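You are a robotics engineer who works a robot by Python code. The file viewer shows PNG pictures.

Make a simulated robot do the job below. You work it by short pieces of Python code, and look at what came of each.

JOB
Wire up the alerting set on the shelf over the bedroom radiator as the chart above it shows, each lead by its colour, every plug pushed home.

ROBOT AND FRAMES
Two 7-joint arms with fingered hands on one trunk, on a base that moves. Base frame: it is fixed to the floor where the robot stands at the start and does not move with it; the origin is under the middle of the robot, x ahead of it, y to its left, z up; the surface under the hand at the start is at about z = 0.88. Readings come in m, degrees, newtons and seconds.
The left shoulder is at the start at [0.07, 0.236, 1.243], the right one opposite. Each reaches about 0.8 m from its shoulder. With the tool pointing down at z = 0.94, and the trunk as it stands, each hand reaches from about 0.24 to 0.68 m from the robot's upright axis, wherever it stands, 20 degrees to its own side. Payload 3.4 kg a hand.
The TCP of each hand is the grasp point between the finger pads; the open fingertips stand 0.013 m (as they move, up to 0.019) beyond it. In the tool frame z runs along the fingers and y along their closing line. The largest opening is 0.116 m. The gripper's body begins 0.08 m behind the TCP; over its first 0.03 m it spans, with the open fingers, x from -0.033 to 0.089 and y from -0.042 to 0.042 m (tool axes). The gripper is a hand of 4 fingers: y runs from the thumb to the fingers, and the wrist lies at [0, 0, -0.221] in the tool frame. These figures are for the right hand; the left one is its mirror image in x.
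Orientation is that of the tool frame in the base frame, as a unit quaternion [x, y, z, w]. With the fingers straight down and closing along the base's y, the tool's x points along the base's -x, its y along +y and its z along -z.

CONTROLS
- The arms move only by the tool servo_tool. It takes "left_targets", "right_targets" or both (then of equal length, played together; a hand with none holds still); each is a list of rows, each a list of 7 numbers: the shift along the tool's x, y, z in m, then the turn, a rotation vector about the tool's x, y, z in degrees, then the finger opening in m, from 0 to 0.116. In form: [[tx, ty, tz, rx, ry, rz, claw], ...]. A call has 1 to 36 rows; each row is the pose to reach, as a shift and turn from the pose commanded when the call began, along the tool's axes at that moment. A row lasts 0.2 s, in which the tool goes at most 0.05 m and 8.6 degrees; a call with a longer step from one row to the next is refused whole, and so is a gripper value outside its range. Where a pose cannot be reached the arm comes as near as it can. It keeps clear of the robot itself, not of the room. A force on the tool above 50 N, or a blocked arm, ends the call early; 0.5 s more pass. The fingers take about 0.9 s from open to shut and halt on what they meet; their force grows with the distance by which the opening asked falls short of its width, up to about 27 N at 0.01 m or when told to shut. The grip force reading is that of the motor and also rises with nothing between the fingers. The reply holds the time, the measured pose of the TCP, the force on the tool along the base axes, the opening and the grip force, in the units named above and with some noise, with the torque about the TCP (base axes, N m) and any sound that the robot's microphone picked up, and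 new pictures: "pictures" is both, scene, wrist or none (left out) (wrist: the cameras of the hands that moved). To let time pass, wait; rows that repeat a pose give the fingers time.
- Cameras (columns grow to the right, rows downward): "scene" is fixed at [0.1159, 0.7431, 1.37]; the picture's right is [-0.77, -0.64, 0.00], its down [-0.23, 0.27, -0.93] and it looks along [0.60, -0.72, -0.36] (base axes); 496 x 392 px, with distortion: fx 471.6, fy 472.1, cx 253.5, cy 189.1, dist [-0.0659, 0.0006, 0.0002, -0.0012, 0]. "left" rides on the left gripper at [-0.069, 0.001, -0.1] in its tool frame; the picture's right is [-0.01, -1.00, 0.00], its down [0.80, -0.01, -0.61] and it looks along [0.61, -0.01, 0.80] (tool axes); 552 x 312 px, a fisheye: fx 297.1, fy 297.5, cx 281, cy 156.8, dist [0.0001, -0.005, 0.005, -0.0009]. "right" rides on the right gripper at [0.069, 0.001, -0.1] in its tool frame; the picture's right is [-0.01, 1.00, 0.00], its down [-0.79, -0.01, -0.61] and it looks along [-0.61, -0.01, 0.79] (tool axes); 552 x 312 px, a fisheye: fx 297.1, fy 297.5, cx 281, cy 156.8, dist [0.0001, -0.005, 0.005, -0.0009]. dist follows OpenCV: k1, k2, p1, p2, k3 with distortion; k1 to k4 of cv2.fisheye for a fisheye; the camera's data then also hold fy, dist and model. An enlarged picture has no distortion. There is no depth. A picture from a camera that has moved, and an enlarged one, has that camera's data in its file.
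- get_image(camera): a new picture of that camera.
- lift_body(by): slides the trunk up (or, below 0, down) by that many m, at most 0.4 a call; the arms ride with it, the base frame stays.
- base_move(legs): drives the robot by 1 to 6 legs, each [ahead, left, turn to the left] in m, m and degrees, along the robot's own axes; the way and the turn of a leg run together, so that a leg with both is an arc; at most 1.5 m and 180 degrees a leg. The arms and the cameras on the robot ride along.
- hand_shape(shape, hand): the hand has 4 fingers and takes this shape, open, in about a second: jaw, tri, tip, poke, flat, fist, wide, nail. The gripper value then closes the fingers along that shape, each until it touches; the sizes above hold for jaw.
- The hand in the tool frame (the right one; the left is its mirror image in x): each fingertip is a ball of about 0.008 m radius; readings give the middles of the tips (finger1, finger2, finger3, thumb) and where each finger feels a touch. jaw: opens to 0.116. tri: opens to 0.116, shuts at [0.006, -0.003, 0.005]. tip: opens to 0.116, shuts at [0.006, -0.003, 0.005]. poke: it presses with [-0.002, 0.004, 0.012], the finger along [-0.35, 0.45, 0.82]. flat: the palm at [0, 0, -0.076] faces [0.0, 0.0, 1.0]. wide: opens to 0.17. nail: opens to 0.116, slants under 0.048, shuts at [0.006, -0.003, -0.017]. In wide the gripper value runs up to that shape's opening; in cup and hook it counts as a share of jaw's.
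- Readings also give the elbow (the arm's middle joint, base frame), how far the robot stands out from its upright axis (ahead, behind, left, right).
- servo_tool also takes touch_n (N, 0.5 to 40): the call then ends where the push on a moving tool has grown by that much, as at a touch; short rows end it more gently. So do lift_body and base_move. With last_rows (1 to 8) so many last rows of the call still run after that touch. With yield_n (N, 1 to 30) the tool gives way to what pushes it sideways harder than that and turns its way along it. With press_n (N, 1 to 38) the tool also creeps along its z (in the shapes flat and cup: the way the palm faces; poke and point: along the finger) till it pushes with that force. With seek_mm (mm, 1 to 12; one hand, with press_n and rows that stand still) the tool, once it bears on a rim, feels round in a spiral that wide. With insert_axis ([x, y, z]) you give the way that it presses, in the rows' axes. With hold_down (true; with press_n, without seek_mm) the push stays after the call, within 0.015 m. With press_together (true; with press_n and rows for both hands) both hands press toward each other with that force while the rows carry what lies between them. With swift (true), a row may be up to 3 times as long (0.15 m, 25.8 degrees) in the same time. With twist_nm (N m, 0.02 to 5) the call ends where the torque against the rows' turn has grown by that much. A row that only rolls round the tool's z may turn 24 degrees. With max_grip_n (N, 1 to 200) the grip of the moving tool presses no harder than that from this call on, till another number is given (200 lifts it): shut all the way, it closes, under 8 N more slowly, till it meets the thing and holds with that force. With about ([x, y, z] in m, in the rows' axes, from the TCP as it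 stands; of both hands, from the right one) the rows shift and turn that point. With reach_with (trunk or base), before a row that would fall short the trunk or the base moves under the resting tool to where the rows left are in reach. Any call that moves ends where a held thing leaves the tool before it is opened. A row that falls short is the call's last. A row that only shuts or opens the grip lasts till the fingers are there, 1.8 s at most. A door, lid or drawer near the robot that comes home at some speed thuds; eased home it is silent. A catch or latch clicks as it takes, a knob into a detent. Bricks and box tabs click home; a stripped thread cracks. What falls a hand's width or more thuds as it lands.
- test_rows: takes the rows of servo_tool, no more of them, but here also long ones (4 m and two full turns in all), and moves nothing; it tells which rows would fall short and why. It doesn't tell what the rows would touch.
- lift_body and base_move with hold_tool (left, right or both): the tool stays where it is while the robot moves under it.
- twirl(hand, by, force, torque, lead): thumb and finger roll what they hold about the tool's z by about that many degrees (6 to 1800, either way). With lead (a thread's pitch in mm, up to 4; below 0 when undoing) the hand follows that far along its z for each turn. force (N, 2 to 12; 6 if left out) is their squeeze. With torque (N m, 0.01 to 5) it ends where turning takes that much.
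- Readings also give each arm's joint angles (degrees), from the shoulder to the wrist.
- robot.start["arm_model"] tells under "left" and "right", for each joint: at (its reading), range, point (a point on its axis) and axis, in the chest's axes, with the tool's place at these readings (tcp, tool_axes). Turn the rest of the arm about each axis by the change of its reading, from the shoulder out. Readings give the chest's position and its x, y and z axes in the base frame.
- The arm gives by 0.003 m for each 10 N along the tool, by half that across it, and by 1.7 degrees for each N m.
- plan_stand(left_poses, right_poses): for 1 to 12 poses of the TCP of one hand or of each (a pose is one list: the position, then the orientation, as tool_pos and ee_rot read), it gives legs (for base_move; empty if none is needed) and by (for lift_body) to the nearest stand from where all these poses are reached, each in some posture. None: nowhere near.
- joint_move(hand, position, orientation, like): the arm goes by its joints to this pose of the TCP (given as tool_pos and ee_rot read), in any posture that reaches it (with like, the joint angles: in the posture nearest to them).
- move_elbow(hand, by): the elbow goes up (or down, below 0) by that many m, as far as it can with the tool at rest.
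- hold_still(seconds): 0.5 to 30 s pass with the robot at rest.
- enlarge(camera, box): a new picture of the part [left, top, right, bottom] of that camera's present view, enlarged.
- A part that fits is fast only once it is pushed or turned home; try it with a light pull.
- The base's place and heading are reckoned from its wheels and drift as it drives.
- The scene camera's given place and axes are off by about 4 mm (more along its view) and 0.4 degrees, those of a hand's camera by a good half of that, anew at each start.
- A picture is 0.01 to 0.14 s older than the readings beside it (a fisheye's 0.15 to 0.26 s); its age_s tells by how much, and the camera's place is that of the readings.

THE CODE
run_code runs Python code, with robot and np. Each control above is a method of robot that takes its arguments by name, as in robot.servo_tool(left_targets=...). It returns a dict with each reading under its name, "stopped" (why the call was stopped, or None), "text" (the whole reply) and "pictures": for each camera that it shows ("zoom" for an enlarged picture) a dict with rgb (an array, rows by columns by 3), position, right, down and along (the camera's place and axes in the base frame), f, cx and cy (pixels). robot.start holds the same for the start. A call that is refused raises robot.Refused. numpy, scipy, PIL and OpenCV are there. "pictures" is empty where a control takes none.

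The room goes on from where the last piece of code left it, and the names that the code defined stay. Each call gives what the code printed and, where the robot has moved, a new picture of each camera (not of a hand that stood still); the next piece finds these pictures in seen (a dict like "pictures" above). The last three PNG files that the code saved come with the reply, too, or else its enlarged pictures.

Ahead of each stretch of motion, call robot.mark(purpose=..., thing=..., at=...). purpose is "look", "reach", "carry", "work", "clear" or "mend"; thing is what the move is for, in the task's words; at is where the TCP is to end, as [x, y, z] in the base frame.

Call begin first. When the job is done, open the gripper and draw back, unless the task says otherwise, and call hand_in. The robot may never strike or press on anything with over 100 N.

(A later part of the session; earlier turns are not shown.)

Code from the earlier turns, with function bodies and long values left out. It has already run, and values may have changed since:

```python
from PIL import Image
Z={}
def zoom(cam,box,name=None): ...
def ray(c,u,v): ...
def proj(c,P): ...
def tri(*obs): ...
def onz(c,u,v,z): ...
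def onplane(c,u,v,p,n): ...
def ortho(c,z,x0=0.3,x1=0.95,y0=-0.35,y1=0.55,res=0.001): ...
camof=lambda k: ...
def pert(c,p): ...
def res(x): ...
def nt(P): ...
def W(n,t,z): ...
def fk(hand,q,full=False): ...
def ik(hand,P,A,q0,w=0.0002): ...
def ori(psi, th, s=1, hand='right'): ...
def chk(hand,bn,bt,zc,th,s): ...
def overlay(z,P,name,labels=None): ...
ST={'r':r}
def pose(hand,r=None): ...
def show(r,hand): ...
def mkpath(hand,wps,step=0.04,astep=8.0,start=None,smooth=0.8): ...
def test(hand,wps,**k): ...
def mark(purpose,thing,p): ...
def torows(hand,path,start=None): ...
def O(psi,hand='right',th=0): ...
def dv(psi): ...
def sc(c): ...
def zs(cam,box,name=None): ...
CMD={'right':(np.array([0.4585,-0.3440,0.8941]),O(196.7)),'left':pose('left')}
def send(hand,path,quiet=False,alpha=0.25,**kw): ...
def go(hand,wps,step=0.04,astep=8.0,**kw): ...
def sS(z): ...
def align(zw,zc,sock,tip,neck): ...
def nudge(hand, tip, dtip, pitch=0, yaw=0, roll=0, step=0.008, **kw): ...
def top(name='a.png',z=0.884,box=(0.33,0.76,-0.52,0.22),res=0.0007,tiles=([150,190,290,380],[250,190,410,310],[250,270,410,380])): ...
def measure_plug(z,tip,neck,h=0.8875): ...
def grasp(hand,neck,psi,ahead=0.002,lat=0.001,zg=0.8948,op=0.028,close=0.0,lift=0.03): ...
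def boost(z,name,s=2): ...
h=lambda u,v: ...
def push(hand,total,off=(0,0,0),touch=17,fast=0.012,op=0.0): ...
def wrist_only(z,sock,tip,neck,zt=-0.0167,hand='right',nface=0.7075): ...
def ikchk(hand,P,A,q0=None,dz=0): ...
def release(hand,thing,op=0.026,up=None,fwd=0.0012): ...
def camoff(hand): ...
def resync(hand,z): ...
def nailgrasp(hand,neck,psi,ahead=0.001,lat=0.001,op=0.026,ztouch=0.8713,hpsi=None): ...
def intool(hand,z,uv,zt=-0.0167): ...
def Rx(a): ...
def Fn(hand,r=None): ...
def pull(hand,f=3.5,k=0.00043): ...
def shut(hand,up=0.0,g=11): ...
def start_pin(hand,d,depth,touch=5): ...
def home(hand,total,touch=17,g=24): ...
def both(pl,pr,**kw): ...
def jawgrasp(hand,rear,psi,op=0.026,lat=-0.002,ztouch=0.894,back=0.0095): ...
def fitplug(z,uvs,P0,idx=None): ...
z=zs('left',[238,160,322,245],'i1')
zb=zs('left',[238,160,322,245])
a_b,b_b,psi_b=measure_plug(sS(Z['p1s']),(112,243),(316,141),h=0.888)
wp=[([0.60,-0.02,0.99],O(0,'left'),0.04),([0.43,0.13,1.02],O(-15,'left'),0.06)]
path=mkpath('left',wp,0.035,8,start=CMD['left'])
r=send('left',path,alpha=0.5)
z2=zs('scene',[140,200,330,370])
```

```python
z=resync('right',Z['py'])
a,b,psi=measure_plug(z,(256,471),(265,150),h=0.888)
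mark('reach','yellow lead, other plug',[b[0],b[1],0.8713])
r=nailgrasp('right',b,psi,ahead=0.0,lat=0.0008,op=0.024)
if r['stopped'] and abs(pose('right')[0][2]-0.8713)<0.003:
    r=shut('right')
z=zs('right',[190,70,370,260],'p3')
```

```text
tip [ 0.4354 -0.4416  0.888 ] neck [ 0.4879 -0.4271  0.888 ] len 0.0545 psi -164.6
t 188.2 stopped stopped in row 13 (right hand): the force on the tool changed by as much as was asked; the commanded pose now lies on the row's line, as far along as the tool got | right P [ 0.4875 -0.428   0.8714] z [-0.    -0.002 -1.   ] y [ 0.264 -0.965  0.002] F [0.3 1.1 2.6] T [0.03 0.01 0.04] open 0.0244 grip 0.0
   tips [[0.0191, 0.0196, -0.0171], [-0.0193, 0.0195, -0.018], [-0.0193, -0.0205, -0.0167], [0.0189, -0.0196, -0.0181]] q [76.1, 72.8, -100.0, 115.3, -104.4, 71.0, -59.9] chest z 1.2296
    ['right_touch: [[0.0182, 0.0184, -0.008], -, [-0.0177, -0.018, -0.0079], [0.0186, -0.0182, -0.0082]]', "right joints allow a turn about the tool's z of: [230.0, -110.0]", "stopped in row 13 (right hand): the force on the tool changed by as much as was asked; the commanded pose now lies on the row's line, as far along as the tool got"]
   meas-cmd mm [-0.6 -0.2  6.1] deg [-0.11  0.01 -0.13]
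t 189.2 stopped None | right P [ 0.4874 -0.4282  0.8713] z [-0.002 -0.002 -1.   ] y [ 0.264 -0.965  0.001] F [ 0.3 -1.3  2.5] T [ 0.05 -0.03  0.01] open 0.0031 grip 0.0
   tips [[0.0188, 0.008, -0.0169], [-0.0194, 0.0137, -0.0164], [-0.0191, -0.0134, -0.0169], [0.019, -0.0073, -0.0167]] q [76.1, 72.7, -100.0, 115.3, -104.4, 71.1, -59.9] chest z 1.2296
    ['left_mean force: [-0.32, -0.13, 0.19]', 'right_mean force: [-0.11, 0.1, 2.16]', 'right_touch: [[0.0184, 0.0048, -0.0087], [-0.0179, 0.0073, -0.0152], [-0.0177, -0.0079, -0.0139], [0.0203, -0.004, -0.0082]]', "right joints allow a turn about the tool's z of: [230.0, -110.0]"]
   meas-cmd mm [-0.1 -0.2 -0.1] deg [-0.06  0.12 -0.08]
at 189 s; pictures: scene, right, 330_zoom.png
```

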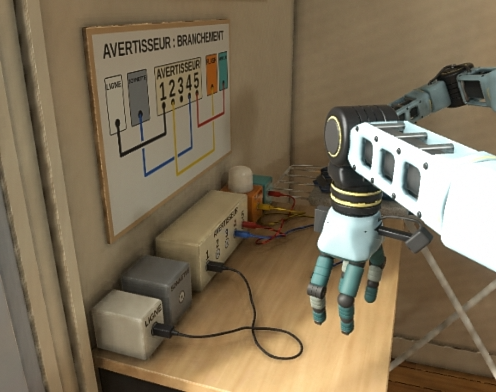

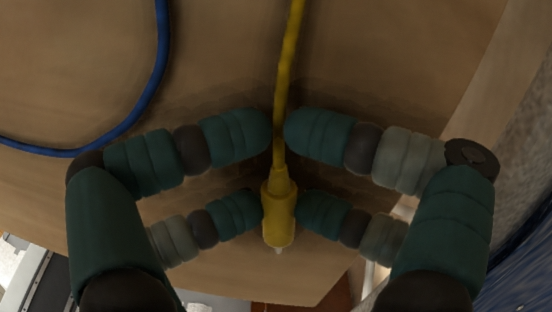

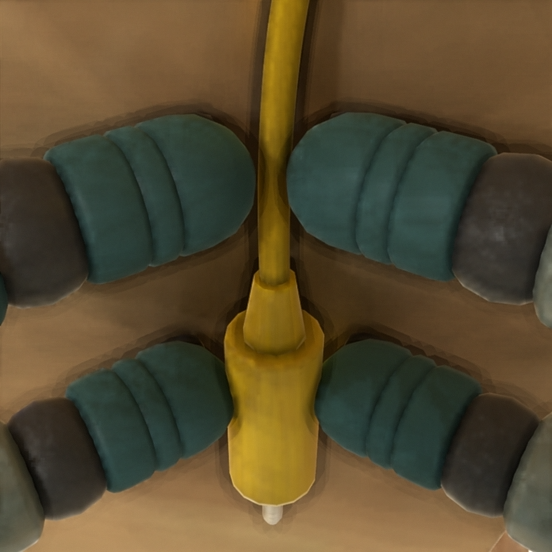

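```python
Pc,Ac=CMD['right']
r=send('right',[(Pc,Ac,0.0)],alpha=0.3)
z=zs('right',[190,70,370,260],'p3')
if r['right_grip_force']>8:
    Pc,Ac=CMD['right']
    wp=[(Pc+[0,0,0.016],Ac,0.0),([0.49,-0.39,0.94],O(155),0.0),([0.505,-0.29,0.965],O(100),0.0),([0.535,-0.20,0.96],Rx(4)@O(55),0.0)]
    path=mkpath('right',wp,0.02,7.8,start=CMD['right']);print(len(path),robot.test_rows(right_targets=torows('right',path,CMD['right']))['text'][:100])
    mark('carry','yellow lead plug to socket 2',[0.645,-0.10,0.906])
    r=send('right',path,alpha=0.3)
    z4=zs('scene',[232,185,342,270]);boost(z4,'a.png')
    Image.fromarray(Z['p3']['rgb']).save('b.png')
```

```text
t 189.8 stopped None | right P [ 0.4876 -0.4283  0.871 ] z [-0.002 -0.002 -1.   ] y [ 0.264 -0.965  0.001] F [-0.1  1.6  2.3] T [-0.02  0.04 -0.01] open 0.001 grip 11.4
   tips [[0.019, 0.0065, -0.0178], [-0.019, 0.0114, -0.0177], [-0.0194, -0.012, -0.0184], [0.0192, -0.0063, -0.0175]] q [76.1, 72.8, -100.0, 115.3, -104.5, 71.0, -59.9] chest z 1.2296
    ['left_mean force: [0.02, -0.2, -0.14]', 'right_mean force: [-0.11, 0.21, 3.1]', 'right_touch: [-, [-0.0178, 0.0072, -0.0172], [-0.0198, -0.0071, -0.0168], -]', "right joints allow a turn about the tool's z of: [230.0, -110.0]"]
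   meas-cmd mm [ 0.1 -0.2 -0.4] deg [-0.04  0.08 -0.05]
20 every row is in reach
right fingertips at the last pose, as now bent (base frame): [[0.561, -0.01, 0
t 195.3 stopped None | right P [ 0.5348 -0.1996  0.9624] z [ 0.008  0.071 -0.997] y [-0.82   0.572  0.035] F [ 0.6 -0.4 -0.4] T [-0.01 -0.02  0.02] open 0.0003 grip 11.3
   tips [[0.019, 0.0065, -0.0178], [-0.019, 0.0114, -0.0177], [-0.0194, -0.012, -0.0184], [0.0192, -0.0063, -0.0175]] q [80.3, 34.8, -87.7, 104.5, -97.5, 84.8, 104.6] chest z 1.233
    ['right_touch: [-, [-0.0175, 0.0075, -0.0171], [-0.0188, -0.0066, -0.0167], -]', "right joints allow a turn about the tool's z of: [70.0, -270.0]"]
   meas-cmd mm [-0.2  0.4  2.4] deg [ 0.08 -0.44  0.04]
at 195 s; pictures: scene, right, a.png, b.png
```

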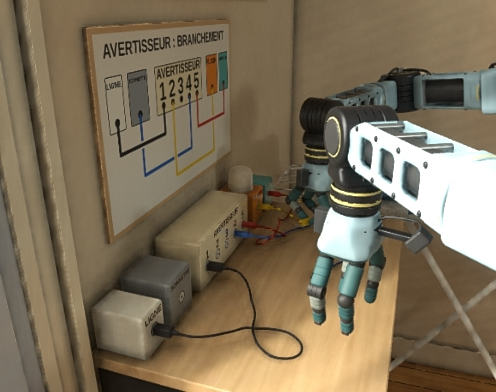

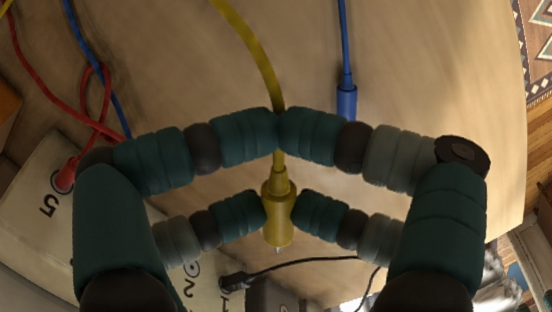

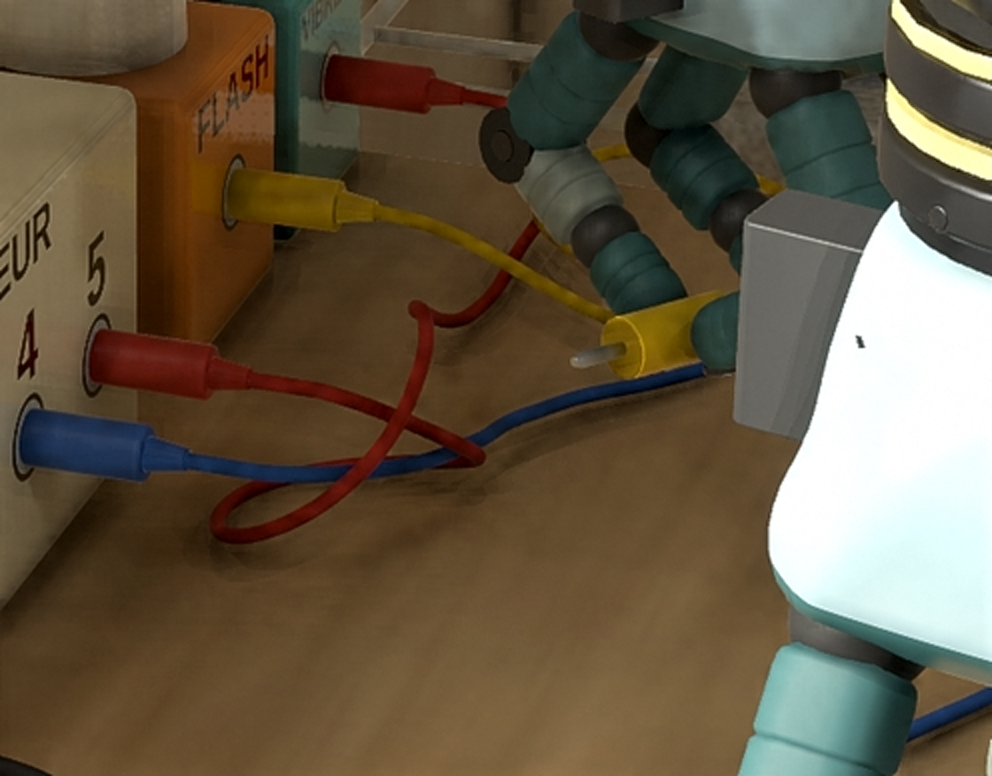

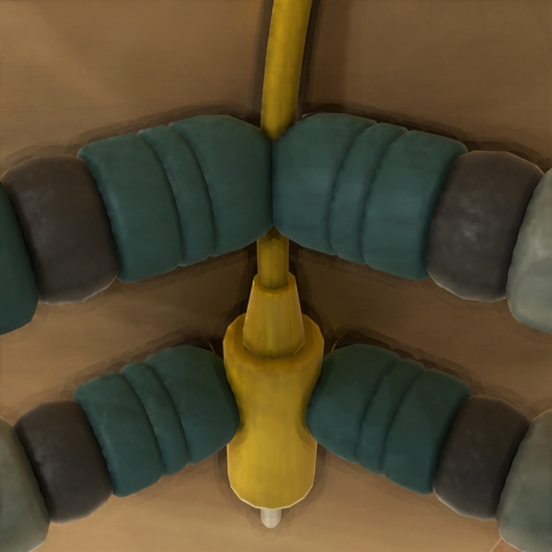

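```python
zb=zs('right',[190,70,370,260],'p4')
tt=intool('right',zb,(271,523));nn=intool('right',zb,(273,279));print(tt,nn,np.linalg.norm(tt-nn))
yaw_in=np.degrees(np.arctan2((tt-nn)[1],-(tt-nn)[0]));print(yaw_in)
Af=Rx(12)@O(-yaw_in);Pf=np.array([0.7075-0.011,-0.1035,0.922])-Af@tt
wp=[([0.585,-0.125,0.935],Rx(10)@O(18),0.0),(Pf+[-0.018,0,0.003],Af,0.0),(Pf,Af,0.0)]
path=mkpath('right',wp,0.02,7.5,start=CMD['right']);print(len(path),Pf,robot.test_rows(right_targets=torows('right',path,CMD['right']))['text'][:200])
ikchk('right',Pf+[0.035,0,0],Af,[73,0,-85,50,-95,75,140])
r=send('right',path,alpha=0.3)
z=zs('right',[225,150,345,290],'i1')
z2=zs('scene',[205,232,257,271],'i1s');boost(z2,'a.png');Image.fromarray(np.hstack([z['rgb'],zb['rgb']])).save('b.png')
z4=zs('scene',[225,185,345,280]);boost(z4,'c.png')
```

```text
[-0.0546 -0.0016 -0.0167] [ 0.0006 -0.0004 -0.0167] 0.055224057453908425
-1.24554032896381
10 [ 0.6419 -0.0997  0.9057] every row is in reach
right fingertips at the last pose, as now bent (base frame): [[0.616, 0.135, 0.924], [0.65, 0.154, 0.925], [0.659, 0.133, 0.92], [0.621, 0.124, 0.921]]
[ 0.6769 -0.0997  0.9057] [ 76.  -3. -84.  35. -94.  75. 126.] 0.0 0.0
t 198.8 stopped None | right P [ 0.643  -0.1     0.9051] z [ 0.001  0.21  -0.978] y [-0.021  0.977  0.21 ] F [ 0.1 -0.  -0.3] T [ 0.02 -0.02  0.02] open 0.0003 grip 11.2
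   tips [[0.019, 0.0065, -0.0178], [-0.019, 0.0114, -0.0177], [-0.0194, -0.012, -0.0184], [0.0192, -0.0063, -0.0175]] q [73.8, 7.0, -84.1, 57.5, -97.9, 75.3, 137.9] chest z 1.2339
    ['right_touch: [-, [-0.0177, 0.007, -0.0173], [-0.0186, -0.0068, -0.0173], -]', "right joints allow a turn about the tool's z of: [30.0, -310.0]"]
   meas-cmd mm [ 1.1 -0.3 -0.6] deg [ 0.12 -0.04 -0.04]
at 199 s; pictures: scene, right, a.png, b.png, c.png
```

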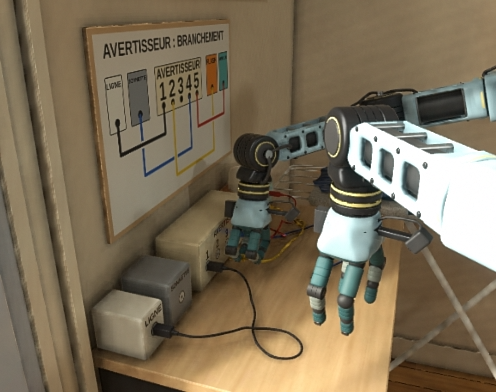

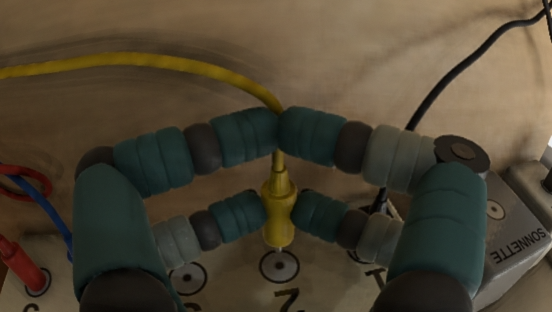

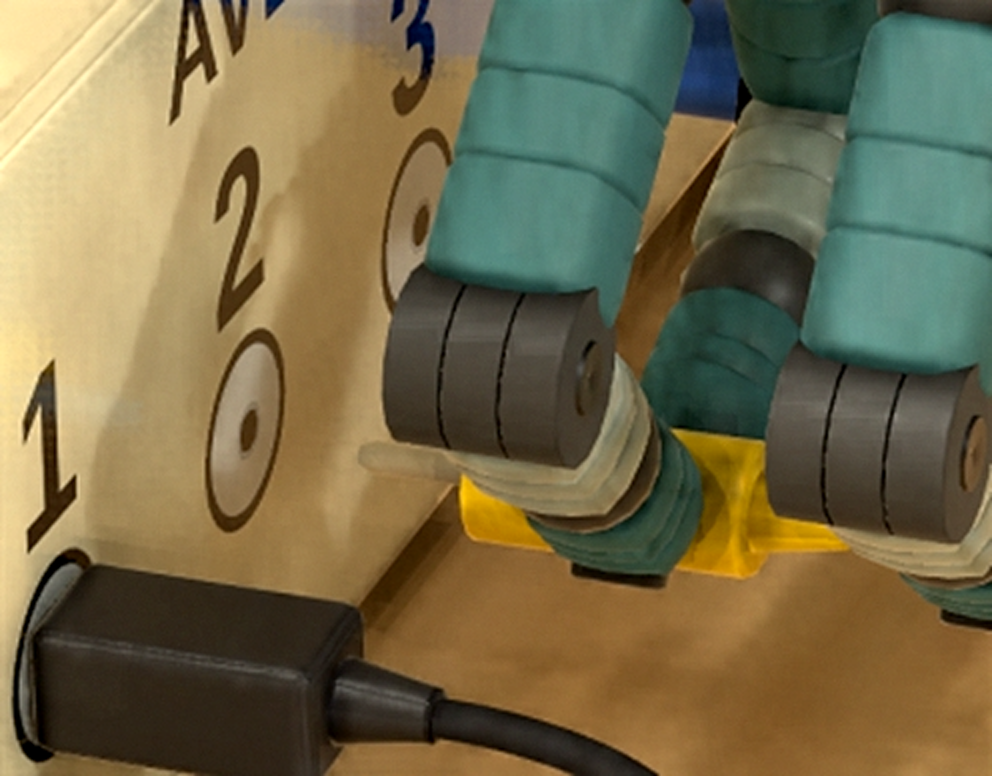

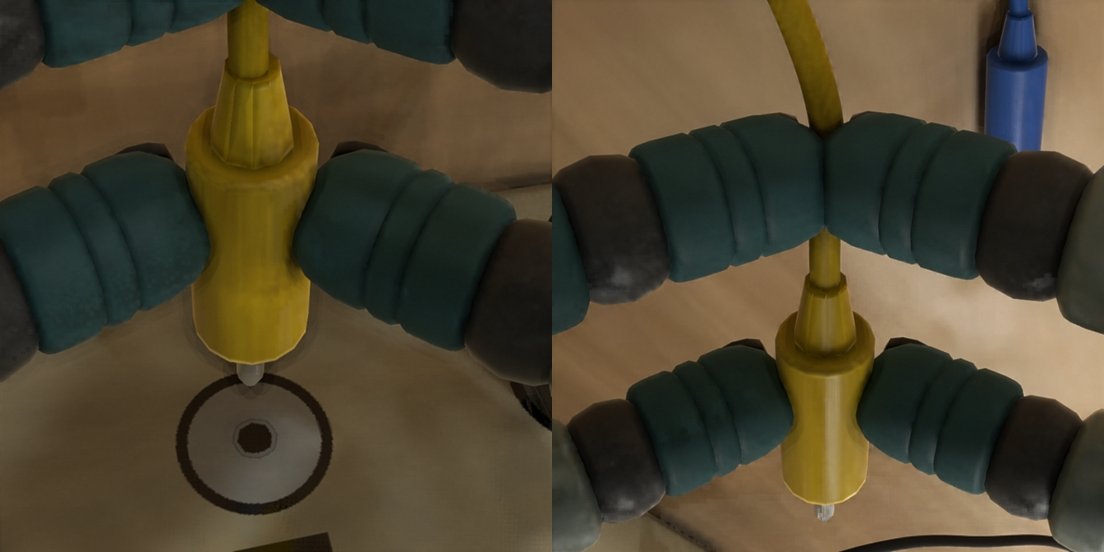

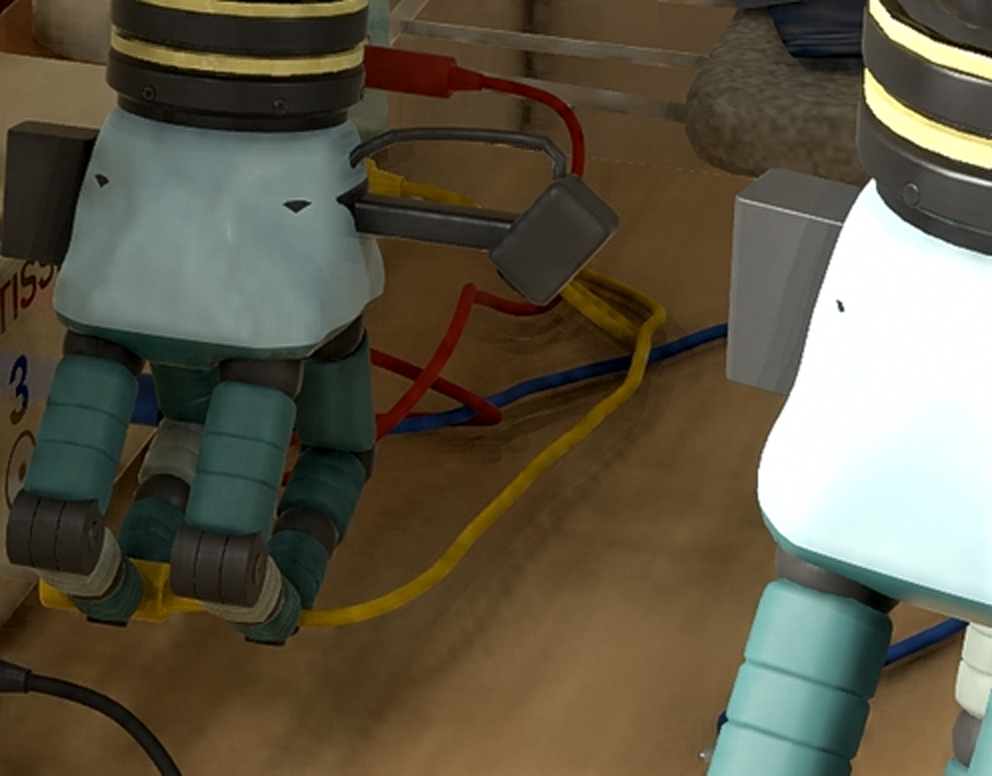

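```python
z=Z['i1'];zc=sS(Z['i1s'])
S_,T_,N_=align(Z['i1'],Z['i1s'],((255,438),h(248,431)),((250,381),h(360,456)),((252,66),h(850,533)))
# pitch from the lower outline of the body
for uv in((470,537),(742,577)):print(onplane(zc,*h(*uv),[0,T_[1]+0.003,0],np.array([0,1.,0])))
```

```text
sock [ 0.7074 -0.1042  0.9215] [1.5, 1.5] 
tip [ 0.6954 -0.1047  0.9205] [1.6, 1.6] 
neck [ 0.6426 -0.105   0.9205] [1.6, 1.6] 
len 0.0528 yaw 0.3 pitch 0.1 sock-tip mm [12.   0.6  1. ]
[ 0.6814 -0.1017  0.9135]
[ 0.6519 -0.1017  0.9142]
at 199 s; pictures: none, as the robot has not moved
```

```python
mark('work','yellow lead plug into socket 2',[0.669,-0.0995,0.906])
dep=start_pin('right',np.array([0.0117,0.0005,0.0009]),0.009,touch=5)
z=zs('right',[240,185,330,295],'i1')
z2=zs('scene',[205,232,257,271],'i1s');boost(z2,'a.png');Image.fromarray(z['rgb']).save('b.png')
```

```text
t 201.4 stopped None | right P [ 0.6626 -0.0992  0.9067] z [ 0.001  0.21  -0.978] y [-0.021  0.977  0.21 ] F [-4.1 -1.2 -0.6] T [ 0.03 -0.03 -0.03] open 0.0003 grip 10.6
   tips [[0.019, 0.0065, -0.0178], [-0.019, 0.0114, -0.0177], [-0.0194, -0.012, -0.0184], [0.0192, -0.0063, -0.0175]] q [74.6, 2.1, -83.3, 47.0, -96.7, 75.4, 132.0] chest z 1.2323
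    ['right_touch: [-, [-0.018, 0.0074, -0.0166], [-0.0191, -0.0075, -0.0168], -]', "right joints allow a turn about the tool's z of: [40.0, -300.0]"]
   meas-cmd mm [-0.3  0.1  0.2] deg [ 0.08 -0.03 -0.03]
advance mm [19.6  0.8  1.6]
at 201 s; pictures: scene, right, a.png, b.png
```

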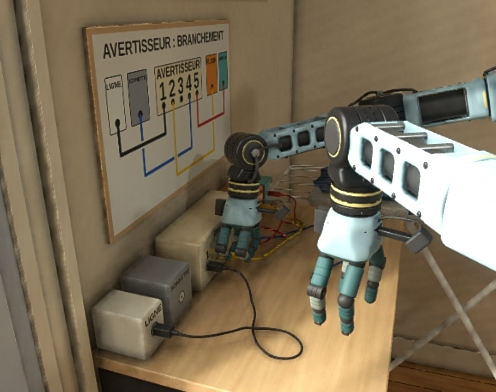

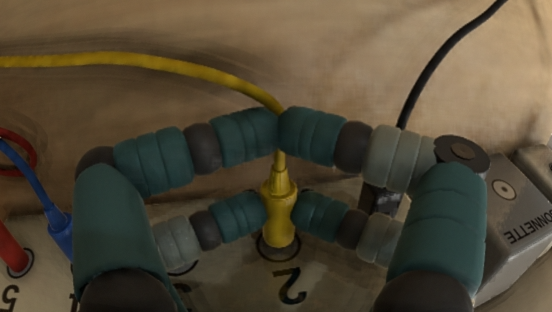

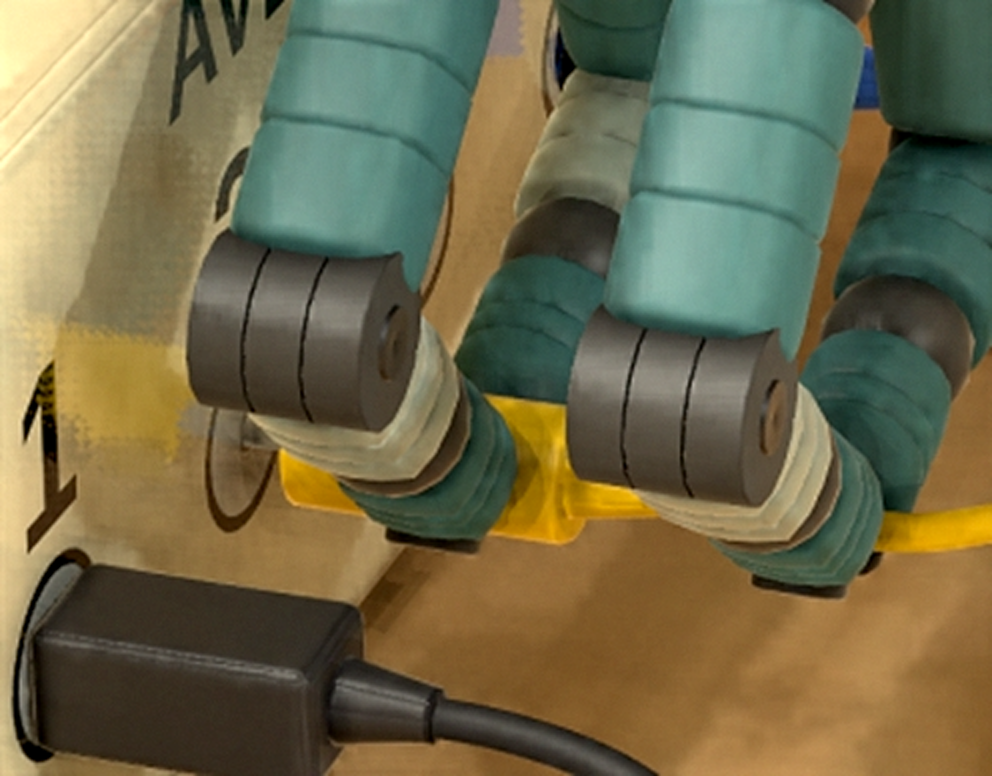

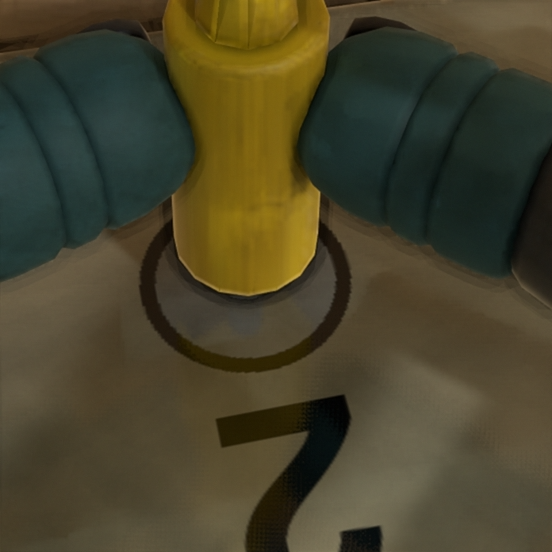

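```python
r=home('right',0.0118,g=18)
z=zs('right',[240,185,330,295],'i1')
if 'snap' in r['text'] or 'click' in r['text']:
    r=pull('right',f=4)
zb=zs('right',[240,185,330,295])
Image.fromarray(np.hstack([z['rgb'],zb['rgb']])).save('b.png')
z2=zs('scene',[205,232,257,271],'i1s');boost(z2,'a.png')
```

```text
t 204.0 stopped None | right P [ 0.6712 -0.1003  0.9056] z [ 0.002  0.208 -0.978] y [-0.021  0.978  0.208] F [-16.6  -1.2  -0.2] T [ 0.01 -0.31 -0.08] open 0.0 grip 17.9
   tips [[0.0193, 0.0054, -0.0181], [-0.019, 0.0114, -0.0177], [-0.0194, -0.0116, -0.0184], [0.019, -0.0052, -0.0182]] q [74.9, -1.2, -82.9, 39.9, -96.1, 75.2, 128.2] chest z 1.2341
    ['right_touch: [-, [-0.0183, 0.0067, -0.0165], [-0.0192, -0.0068, -0.0166], -]', "right joints allow a turn about the tool's z of: [40.0, -300.0]", 'heard: snap']
   meas-cmd mm [-3.5 -1.  -0.9] deg [-0.05 -0.12 -0.04]
advance mm [ 8.6 -1.1 -1.1]
t 204.9 stopped None | right P [ 0.6686 -0.1009  0.9048] z [ 0.001  0.21  -0.978] y [-0.019  0.978  0.21 ] F [6.  0.1 0.8] T [0.01 0.11 0.02] open 0.0 grip 18.1
   tips [[0.0193, 0.0054, -0.0181], [-0.0187, 0.0111, -0.0175], [-0.0194, -0.0116, -0.0184], [0.019, -0.0052, -0.0182]] q [74.8, 1.2, -83.1, 44.9, -96.5, 75.4, 130.9] chest z 1.2339
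    ['right_touch: [-, [-0.0181, 0.0073, -0.016], [-0.019, -0.0073, -0.0169], -]', "right joints allow a turn about the tool's z of: [40.0, -300.0]"]
   meas-cmd mm [ 2.7 -1.6 -1.7] deg [ 0.09 -0.02 -0.14]
back 8.8 mm, moved [-2.6 -0.6 -0.8] F [5.9598 0.145  0.8   ]
at 205 s; pictures: scene, right, b.png, a.png
```

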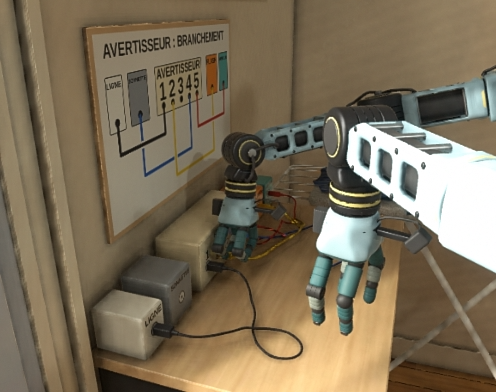

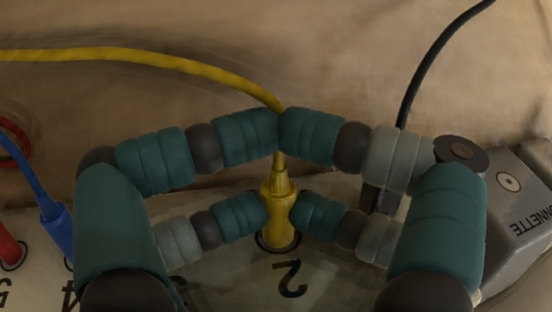

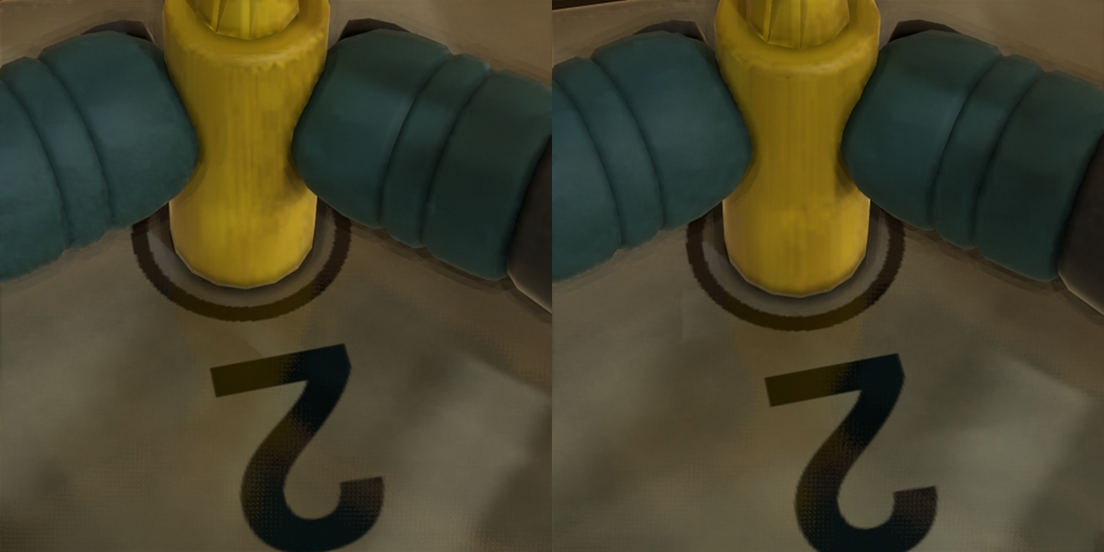

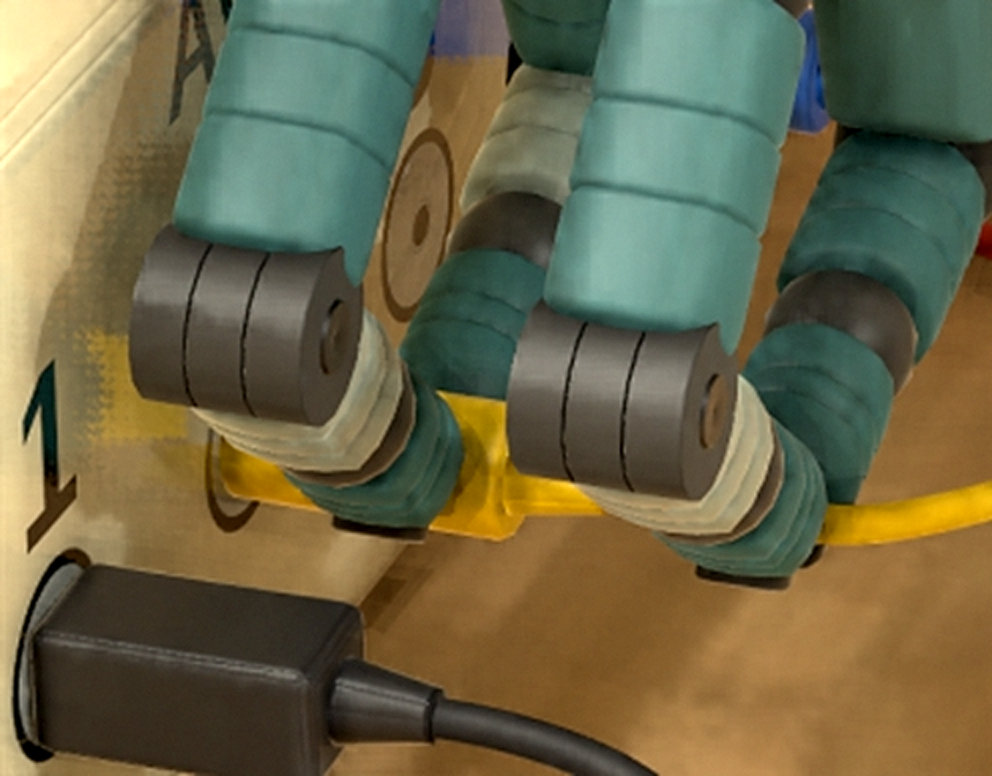

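```python
r=release('right','yellow lead plug in socket 2',op=0.021,fwd=0.002);print(r['stopped'],r['right_contact_force'],r['right_opening'])
Pg=b_b.copy();Pg[2]=0.902
mark('reach','blue lead, other plug',[Pg[0],Pg[1],0.871])
wp=[([0.60,-0.125,0.955],Rx(6)@O(15),0.028),([Pg[0]+0.015,Pg[1]+0.005,0.93],O(psi_b),0.028),(Pg,O(psi_b),0.028)]
path=mkpath('right',wp,0.028,8,start=CMD['right']);print(len(path),robot.test_rows(right_targets=torows('right',path,CMD['right']))['text'][:100])
r=send('right',path,alpha=0.4)
z=zs('right',[220,85,340,225],'p1')
z2=zs('scene',[195,185,325,290]);boost(z2,'a.png');Image.fromarray(z['rgb']).save('b.png')
```

```text
None [0.7, 0.0, -0.2] 0.0213
11 every row is in reach
right fingertips at the last pose, as now bent (base frame): [[0.505, 0.004, 0
t 209.4 stopped None | right P [ 0.4979 -0.1732  0.9032] z [-0.002 -0.007 -1.   ] y [-0.855  0.519 -0.002] F [ 0.7 -0.3 -0.1] T [-0.01 -0.03  0.01] open 0.0279 grip 0.0
   tips [[0.019, 0.022, -0.0168], [-0.0183, 0.0222, -0.0186], [-0.0187, -0.0226, -0.0172], [0.0183, -0.0228, -0.0161]] q [75.9, 28.0, -94.2, 105.2, -105.1, 83.3, 109.9] chest z 1.2339
    ["right joints allow a turn about the tool's z of: [60.0, -280.0]"]
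   meas-cmd mm [-0.1 -0.6  1.2] deg [-0.4   0.11 -0.19]
at 209 s; pictures: scene, right, a.png, b.png
```

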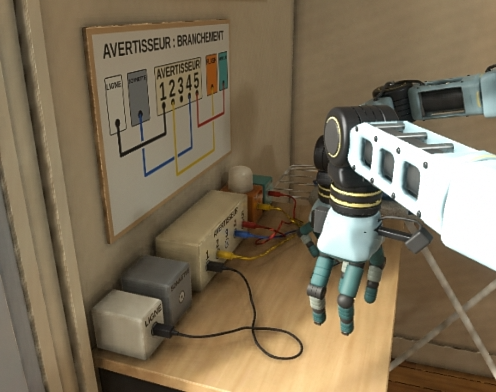

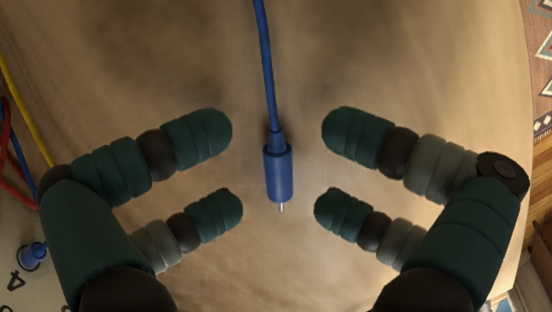

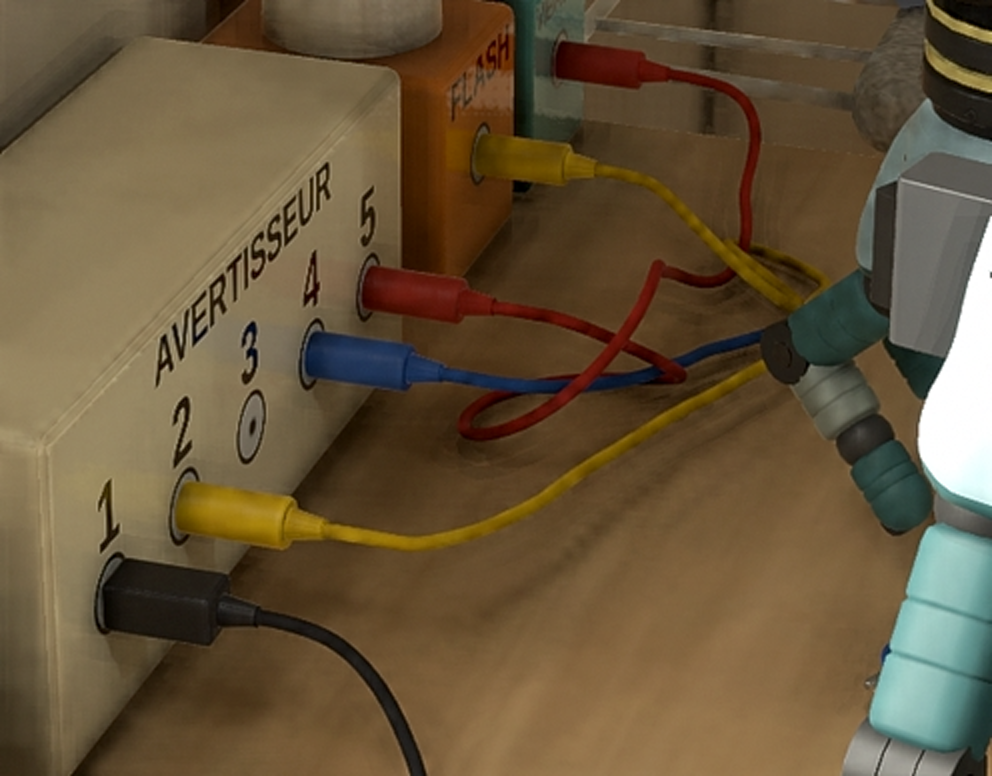

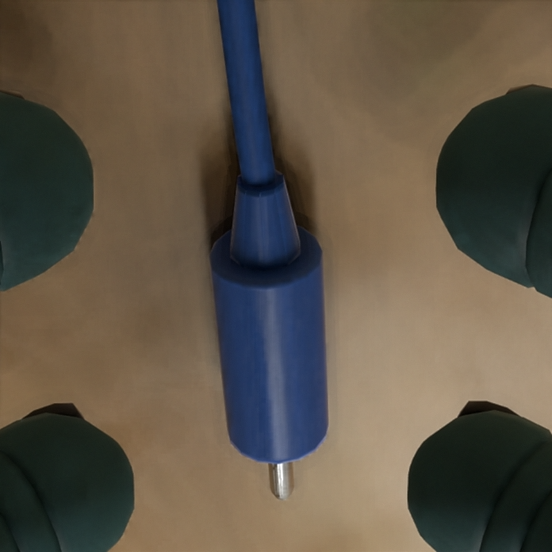

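```python
z=resync('right',Z['p1'])
a,b,psi=measure_plug(z,(283,496),(260,183),h=0.888)
r=nailgrasp('right',b,psi,ahead=0.0,lat=0.0008,op=0.024)
if r['stopped'] and abs(pose('right')[0][2]-0.8713)<0.003:
    Pc,Ac=CMD['right'];r=send('right',[(Pc,Ac,0.0)]*3,max_grip_n=11,alpha=0.3)
z=zs('right',[190,70,370,260],'p3')
```

```text
tip [ 0.5286 -0.1237  0.888 ] neck [ 0.5025 -0.1713  0.888 ] len 0.0543 psi 61.2
t 212.4 stopped stopped in row 12 (right hand): the force on the tool changed by as much as was asked; the commanded pose now lies on the row's line, as far along as the tool got | right P [ 0.5008 -0.1722  0.8719] z [ 0.  0. -1.] y [-0.874  0.486  0.   ] F [-0.4  1.   2.9] T [-0.02  0.02  0.  ] open 0.0236 grip 0.0
   tips [[0.0189, 0.0197, -0.0172], [-0.0195, 0.0198, -0.0171], [-0.0193, -0.0197, -0.0171], [0.0184, -0.02, -0.0177]] q [73.1, 27.0, -96.1, 101.9, -107.9, 79.8, 106.5] chest z 1.2331
    ['right_touch: [[0.0194, 0.0182, -0.0076], [-0.0181, 0.0179, -0.0085], [-0.0171, -0.0174, -0.0082], [0.0194, -0.0179, -0.0079]]', "right joints allow a turn about the tool's z of: [70.0, -280.0]", "stopped in row 12 (right hand): the force on the tool changed by as much as was asked; the commanded pose now lies on the row's line, as far along as the tool got"]
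   meas-cmd mm [-1.  -1.3  6.6] deg [ 0.    0.   -0.26]
t 213.6 stopped None | right P [ 0.501  -0.1714  0.8724] z [-0.001  0.002 -1.   ] y [-0.874  0.486  0.002] F [-0.   0.2  4.8] T [-0.09  0.02  0.03] open 0.0005 grip 6.1
   tips [[0.0185, 0.0077, -0.0167], [-0.0189, 0.0144, -0.0167], [-0.0192, -0.0154, -0.0172], [0.0189, -0.0059, -0.0162]] q [73.1, 26.9, -96.0, 101.9, -107.9, 79.9, 106.5] chest z 1.2332
    ['left_mean force: [-0.17, -0.16, 0.09]', 'right_mean force: [-0.19, 0.03, 2.57]', 'right_touch: [[0.0186, 0.004, -0.01], [-0.018, 0.0075, -0.016], -, [0.0194, -0.0019, -0.0096]]', "right joints allow a turn about the tool's z of: [70.0, -280.0]"]
   meas-cmd mm [0.2 0.8 0.5] deg [ 0.11  0.04 -0.15]
at 214 s; pictures: scene, right, 363_zoom.png
```

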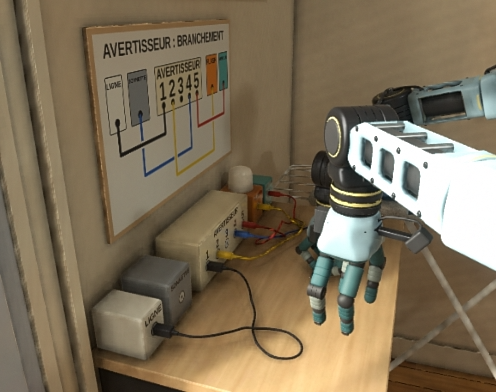

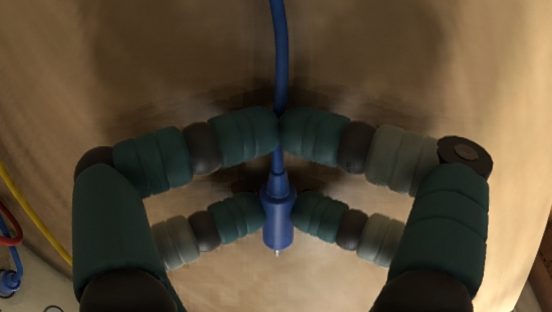

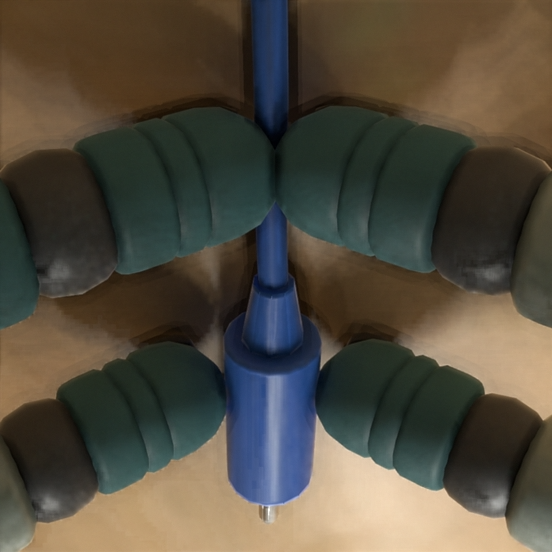

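```python
Pc,Ac=CMD['right'];r=send('right',[(Pc+[0,0,0.0004],Ac,0.0)]*2,alpha=0.3)
z=zs('right',[190,70,370,260],'p3')
```

```text
t 218.1 stopped None | right P [ 0.5009 -0.1696  0.8723] z [ 0.001  0.003 -1.   ] y [-0.874  0.486  0.   ] F [-0.5 -0.   1.9] T [ 0.03 -0.    0.03] open 0.0009 grip 11.5
   tips [[0.0193, 0.0078, -0.0172], [-0.0191, 0.0115, -0.0182], [-0.0187, -0.0117, -0.0178], [0.0189, -0.0061, -0.0175]] q [73.0, 27.0, -96.1, 101.9, -108.0, 79.7, 106.5] chest z 1.2332
    ['right_touch: [-, [-0.0178, 0.0056, -0.0175], [-0.0187, -0.0074, -0.017], -]', "right joints allow a turn about the tool's z of: [70.0, -280.0]"]
   meas-cmd mm [ 0.1  2.3 -0.1] deg [ 0.11 -0.08 -0.11]
at 218 s; pictures: scene, 366_zoom.png
```

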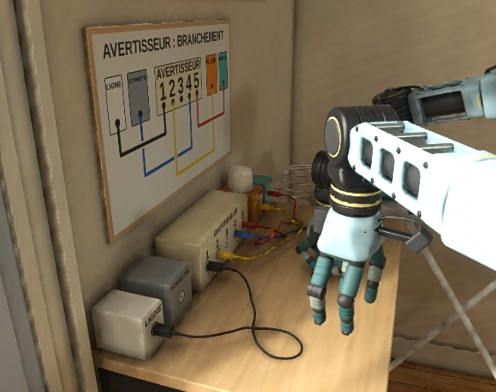

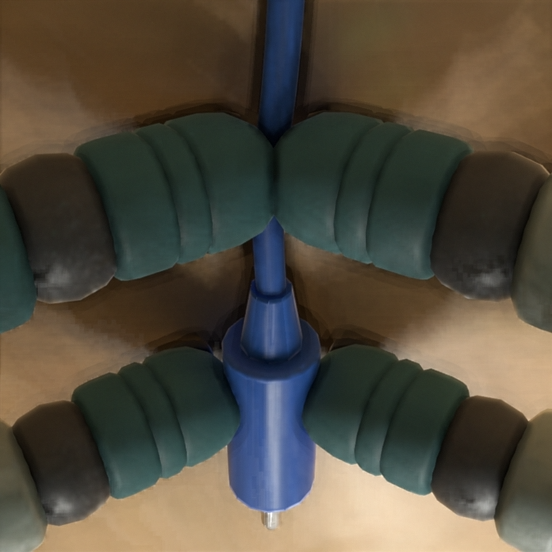

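```python
tt=intool('right',Z['p3'],(271,526));nn=intool('right',Z['p3'],(271,288));print(tt,nn,np.linalg.norm(tt-nn))
yaw_in=np.degrees(np.arctan2((tt-nn)[1],-(tt-nn)[0]));print(yaw_in)
Pc,Ac=CMD['right']
mark('carry','blue lead plug to SONNETTE',[0.643,0.058,0.906])
r=go('right',[(Pc+[0,0,0.016],Ac,0.0),([0.52,-0.14,0.935],Rx(4)@O(35),0.0)],step=0.016,alpha=0.3)
r=robot.base_move(legs=[[0.0,0.16,0.0]]);ST['r']=r;show(r,'right');show(r,'left');print(r['robot x, y, heading'])
for hd in('left','right'):CMD[hd]=pose(hd)
z2=zs('scene',[140,185,360,370]);boost(z2,'a.png')
```

```text
[-0.0554 -0.0014 -0.0167] [-0.0009 -0.0006 -0.0167] 0.05453033692478662
-0.8836816290992947
t 219.9 stopped None | right P [ 0.5204 -0.1394  0.9346] z [ 0.003  0.071 -0.997] y [-0.578  0.814  0.056] F [ 0.1  0.6 -0.4] T [0.01 0.03 0.02] open 0.0008 grip 10.5
   tips [[0.0193, 0.0078, -0.0172], [-0.0191, 0.0115, -0.0182], [-0.0187, -0.0117, -0.0178], [0.0189, -0.0061, -0.0175]] q [75.9, 24.1, -87.9, 100.2, -102.7, 84.6, 130.7] chest z 1.2331
    ['right_touch: [-, [-0.0184, 0.0058, -0.0171], [-0.0187, -0.0069, -0.0164], -]', "right joints allow a turn about the tool's z of: [40.0, -300.0]"]
   meas-cmd mm [ 0.4  0.6 -0.4] deg [ 0.06 -0.22  0.31]
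t 222.2 stopped None | right P [0.5203 0.0194 0.9345] z [ 0.002  0.069 -0.998] y [-0.58   0.813  0.055] F [ 0.2  0.7 -0.2] T [ 0.01 -0.01  0.02] open 0.0008 grip 10.8
   tips [[0.0193, 0.0078, -0.0172], [-0.0191, 0.0115, -0.0182], [-0.0187, -0.0117, -0.0178], [0.0189, -0.0061, -0.0175]] q [75.9, 24.0, -87.9, 100.1, -102.7, 84.7, 130.7] chest z 1.2332
    ['right_touch: [-, [-0.0184, 0.0056, -0.0171], [-0.0193, -0.0071, -0.0162], -]']
t 222.2 stopped None | left P [0.4301 0.2919 1.0181] z [ 0.003  0.003 -1.   ] y [-0.257 -0.966 -0.004] F [-0.5  0.5 -0.6] T [ 0.    0.03 -0.01] open 0.0594 grip 0.1
   tips [[-0.0193, 0.0379, 0.0046], [0.0197, 0.0383, 0.0047], [0.0188, -0.038, 0.0061], [-0.0181, -0.0381, 0.0044]] q [100.6, 78.3, -99.2, 137.3, -88.0, 89.1, 133.8] chest z 1.2332
    ['right_touch: [-, [-0.0184, 0.0056, -0.0171], [-0.0193, -0.0071, -0.0162], -]']
[0.0723, 0.0695, 21.5]
at 222 s; pictures: scene, right, left, a.png
```

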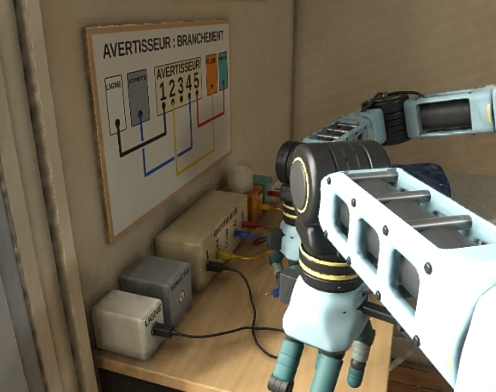

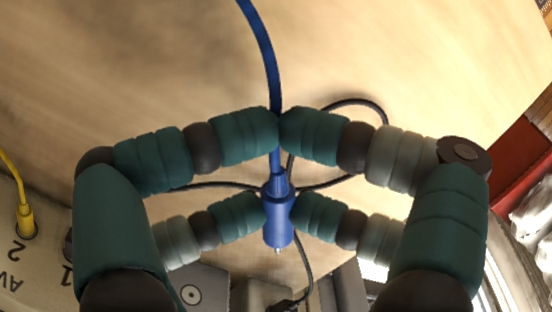

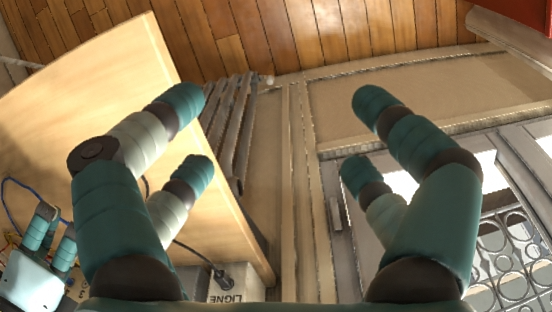

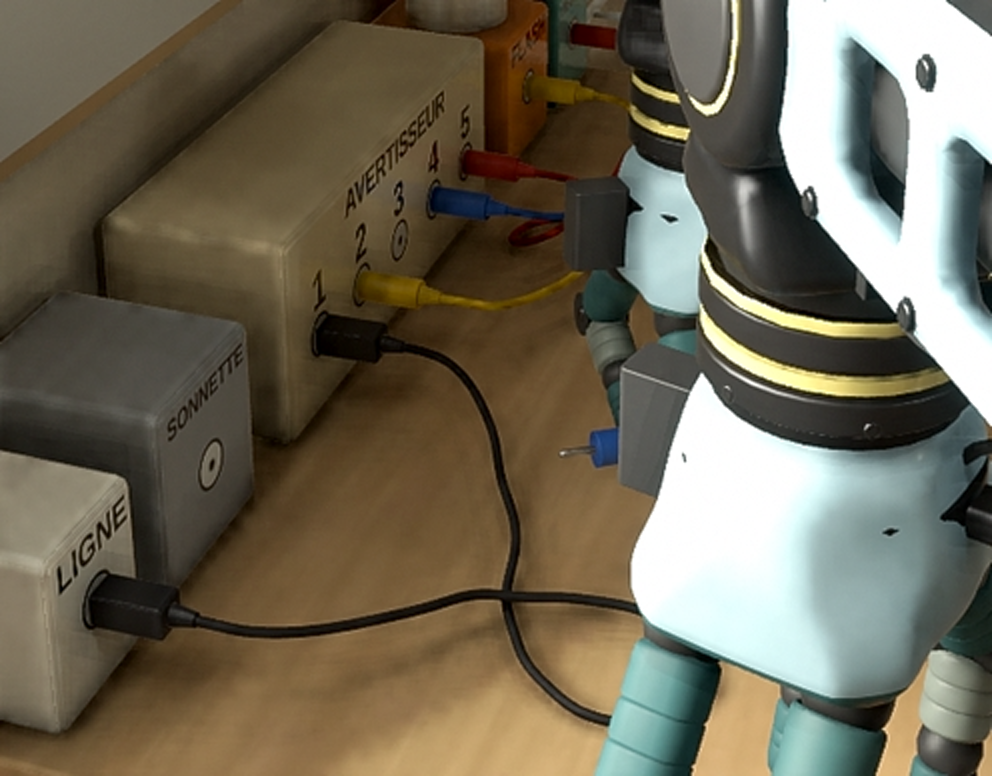

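```python
c=sc(seen['right']);print('SONN by hand camera',onz(c,190.5,294.5,0.922),onplane(c,190.5,294.5,[0.7075,0,0],np.array([1.,0,0])))
Af=Rx(17)@O(-yaw_in);Pf=np.array([0.7075-0.013,0.0544,0.922])-Af@tt
wp=[([0.585,0.052,0.925],Rx(13)@O(10),0.0),(Pf+[-0.018,0,0.003],Af,0.0),(Pf,Af,0.0)]
path=mkpath('right',wp,0.02,7.5,start=CMD['right']);print(len(path),Pf,robot.test_rows(right_targets=torows('right',path,CMD['right']))['text'][:100])
ikchk('right',Pf+[0.036,0,0],Af,[73,0,-85,50,-95,75,140])
r=send('right',path,alpha=0.3)
z=zs('right',[225,150,345,290],'i1')
z2=zs('scene',[172,276,226,317],'i1s');boost(z2,'a.png');Image.fromarray(z['rgb']).save('b.png')
```

```text
SONN by hand camera [0.713  0.0542 0.922 ] [0.7075 0.0524 0.9245]
8 [0.6391 0.0598 0.9062] every row is in reach
right fingertips at the last pose, as now bent (base frame): [[0.555, 0.283, 0
[0.6751 0.0598 0.9062] [ 74.   1. -82.  40. -93.  73. 126.] 0.0 0.0
t 224.3 stopped None | right P [0.6385 0.0599 0.9066] z [-0.003  0.294 -0.956] y [-0.015  0.956  0.294] F [-0.9  0.5 -0.3] T [ 0.02 -0.02 -0.01] open 0.0005 grip 11.2
   tips [[0.0186, 0.0067, -0.017], [-0.0191, 0.0104, -0.0179], [-0.0187, -0.0117, -0.0178], [0.0189, -0.0061, -0.0175]] q [70.7, 11.0, -80.1, 62.5, -98.3, 73.3, 137.7] chest z 1.2332
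    ['right_touch: [-, [-0.017, 0.0057, -0.0168], [-0.0196, -0.0077, -0.0158], -]', "right joints allow a turn about the tool's z of: [30.0, -310.0]"]
   meas-cmd mm [-0.6  0.   0.4] deg [0.11 0.19 0.01]
at 224 s; pictures: scene, right, a.png, b.png
```

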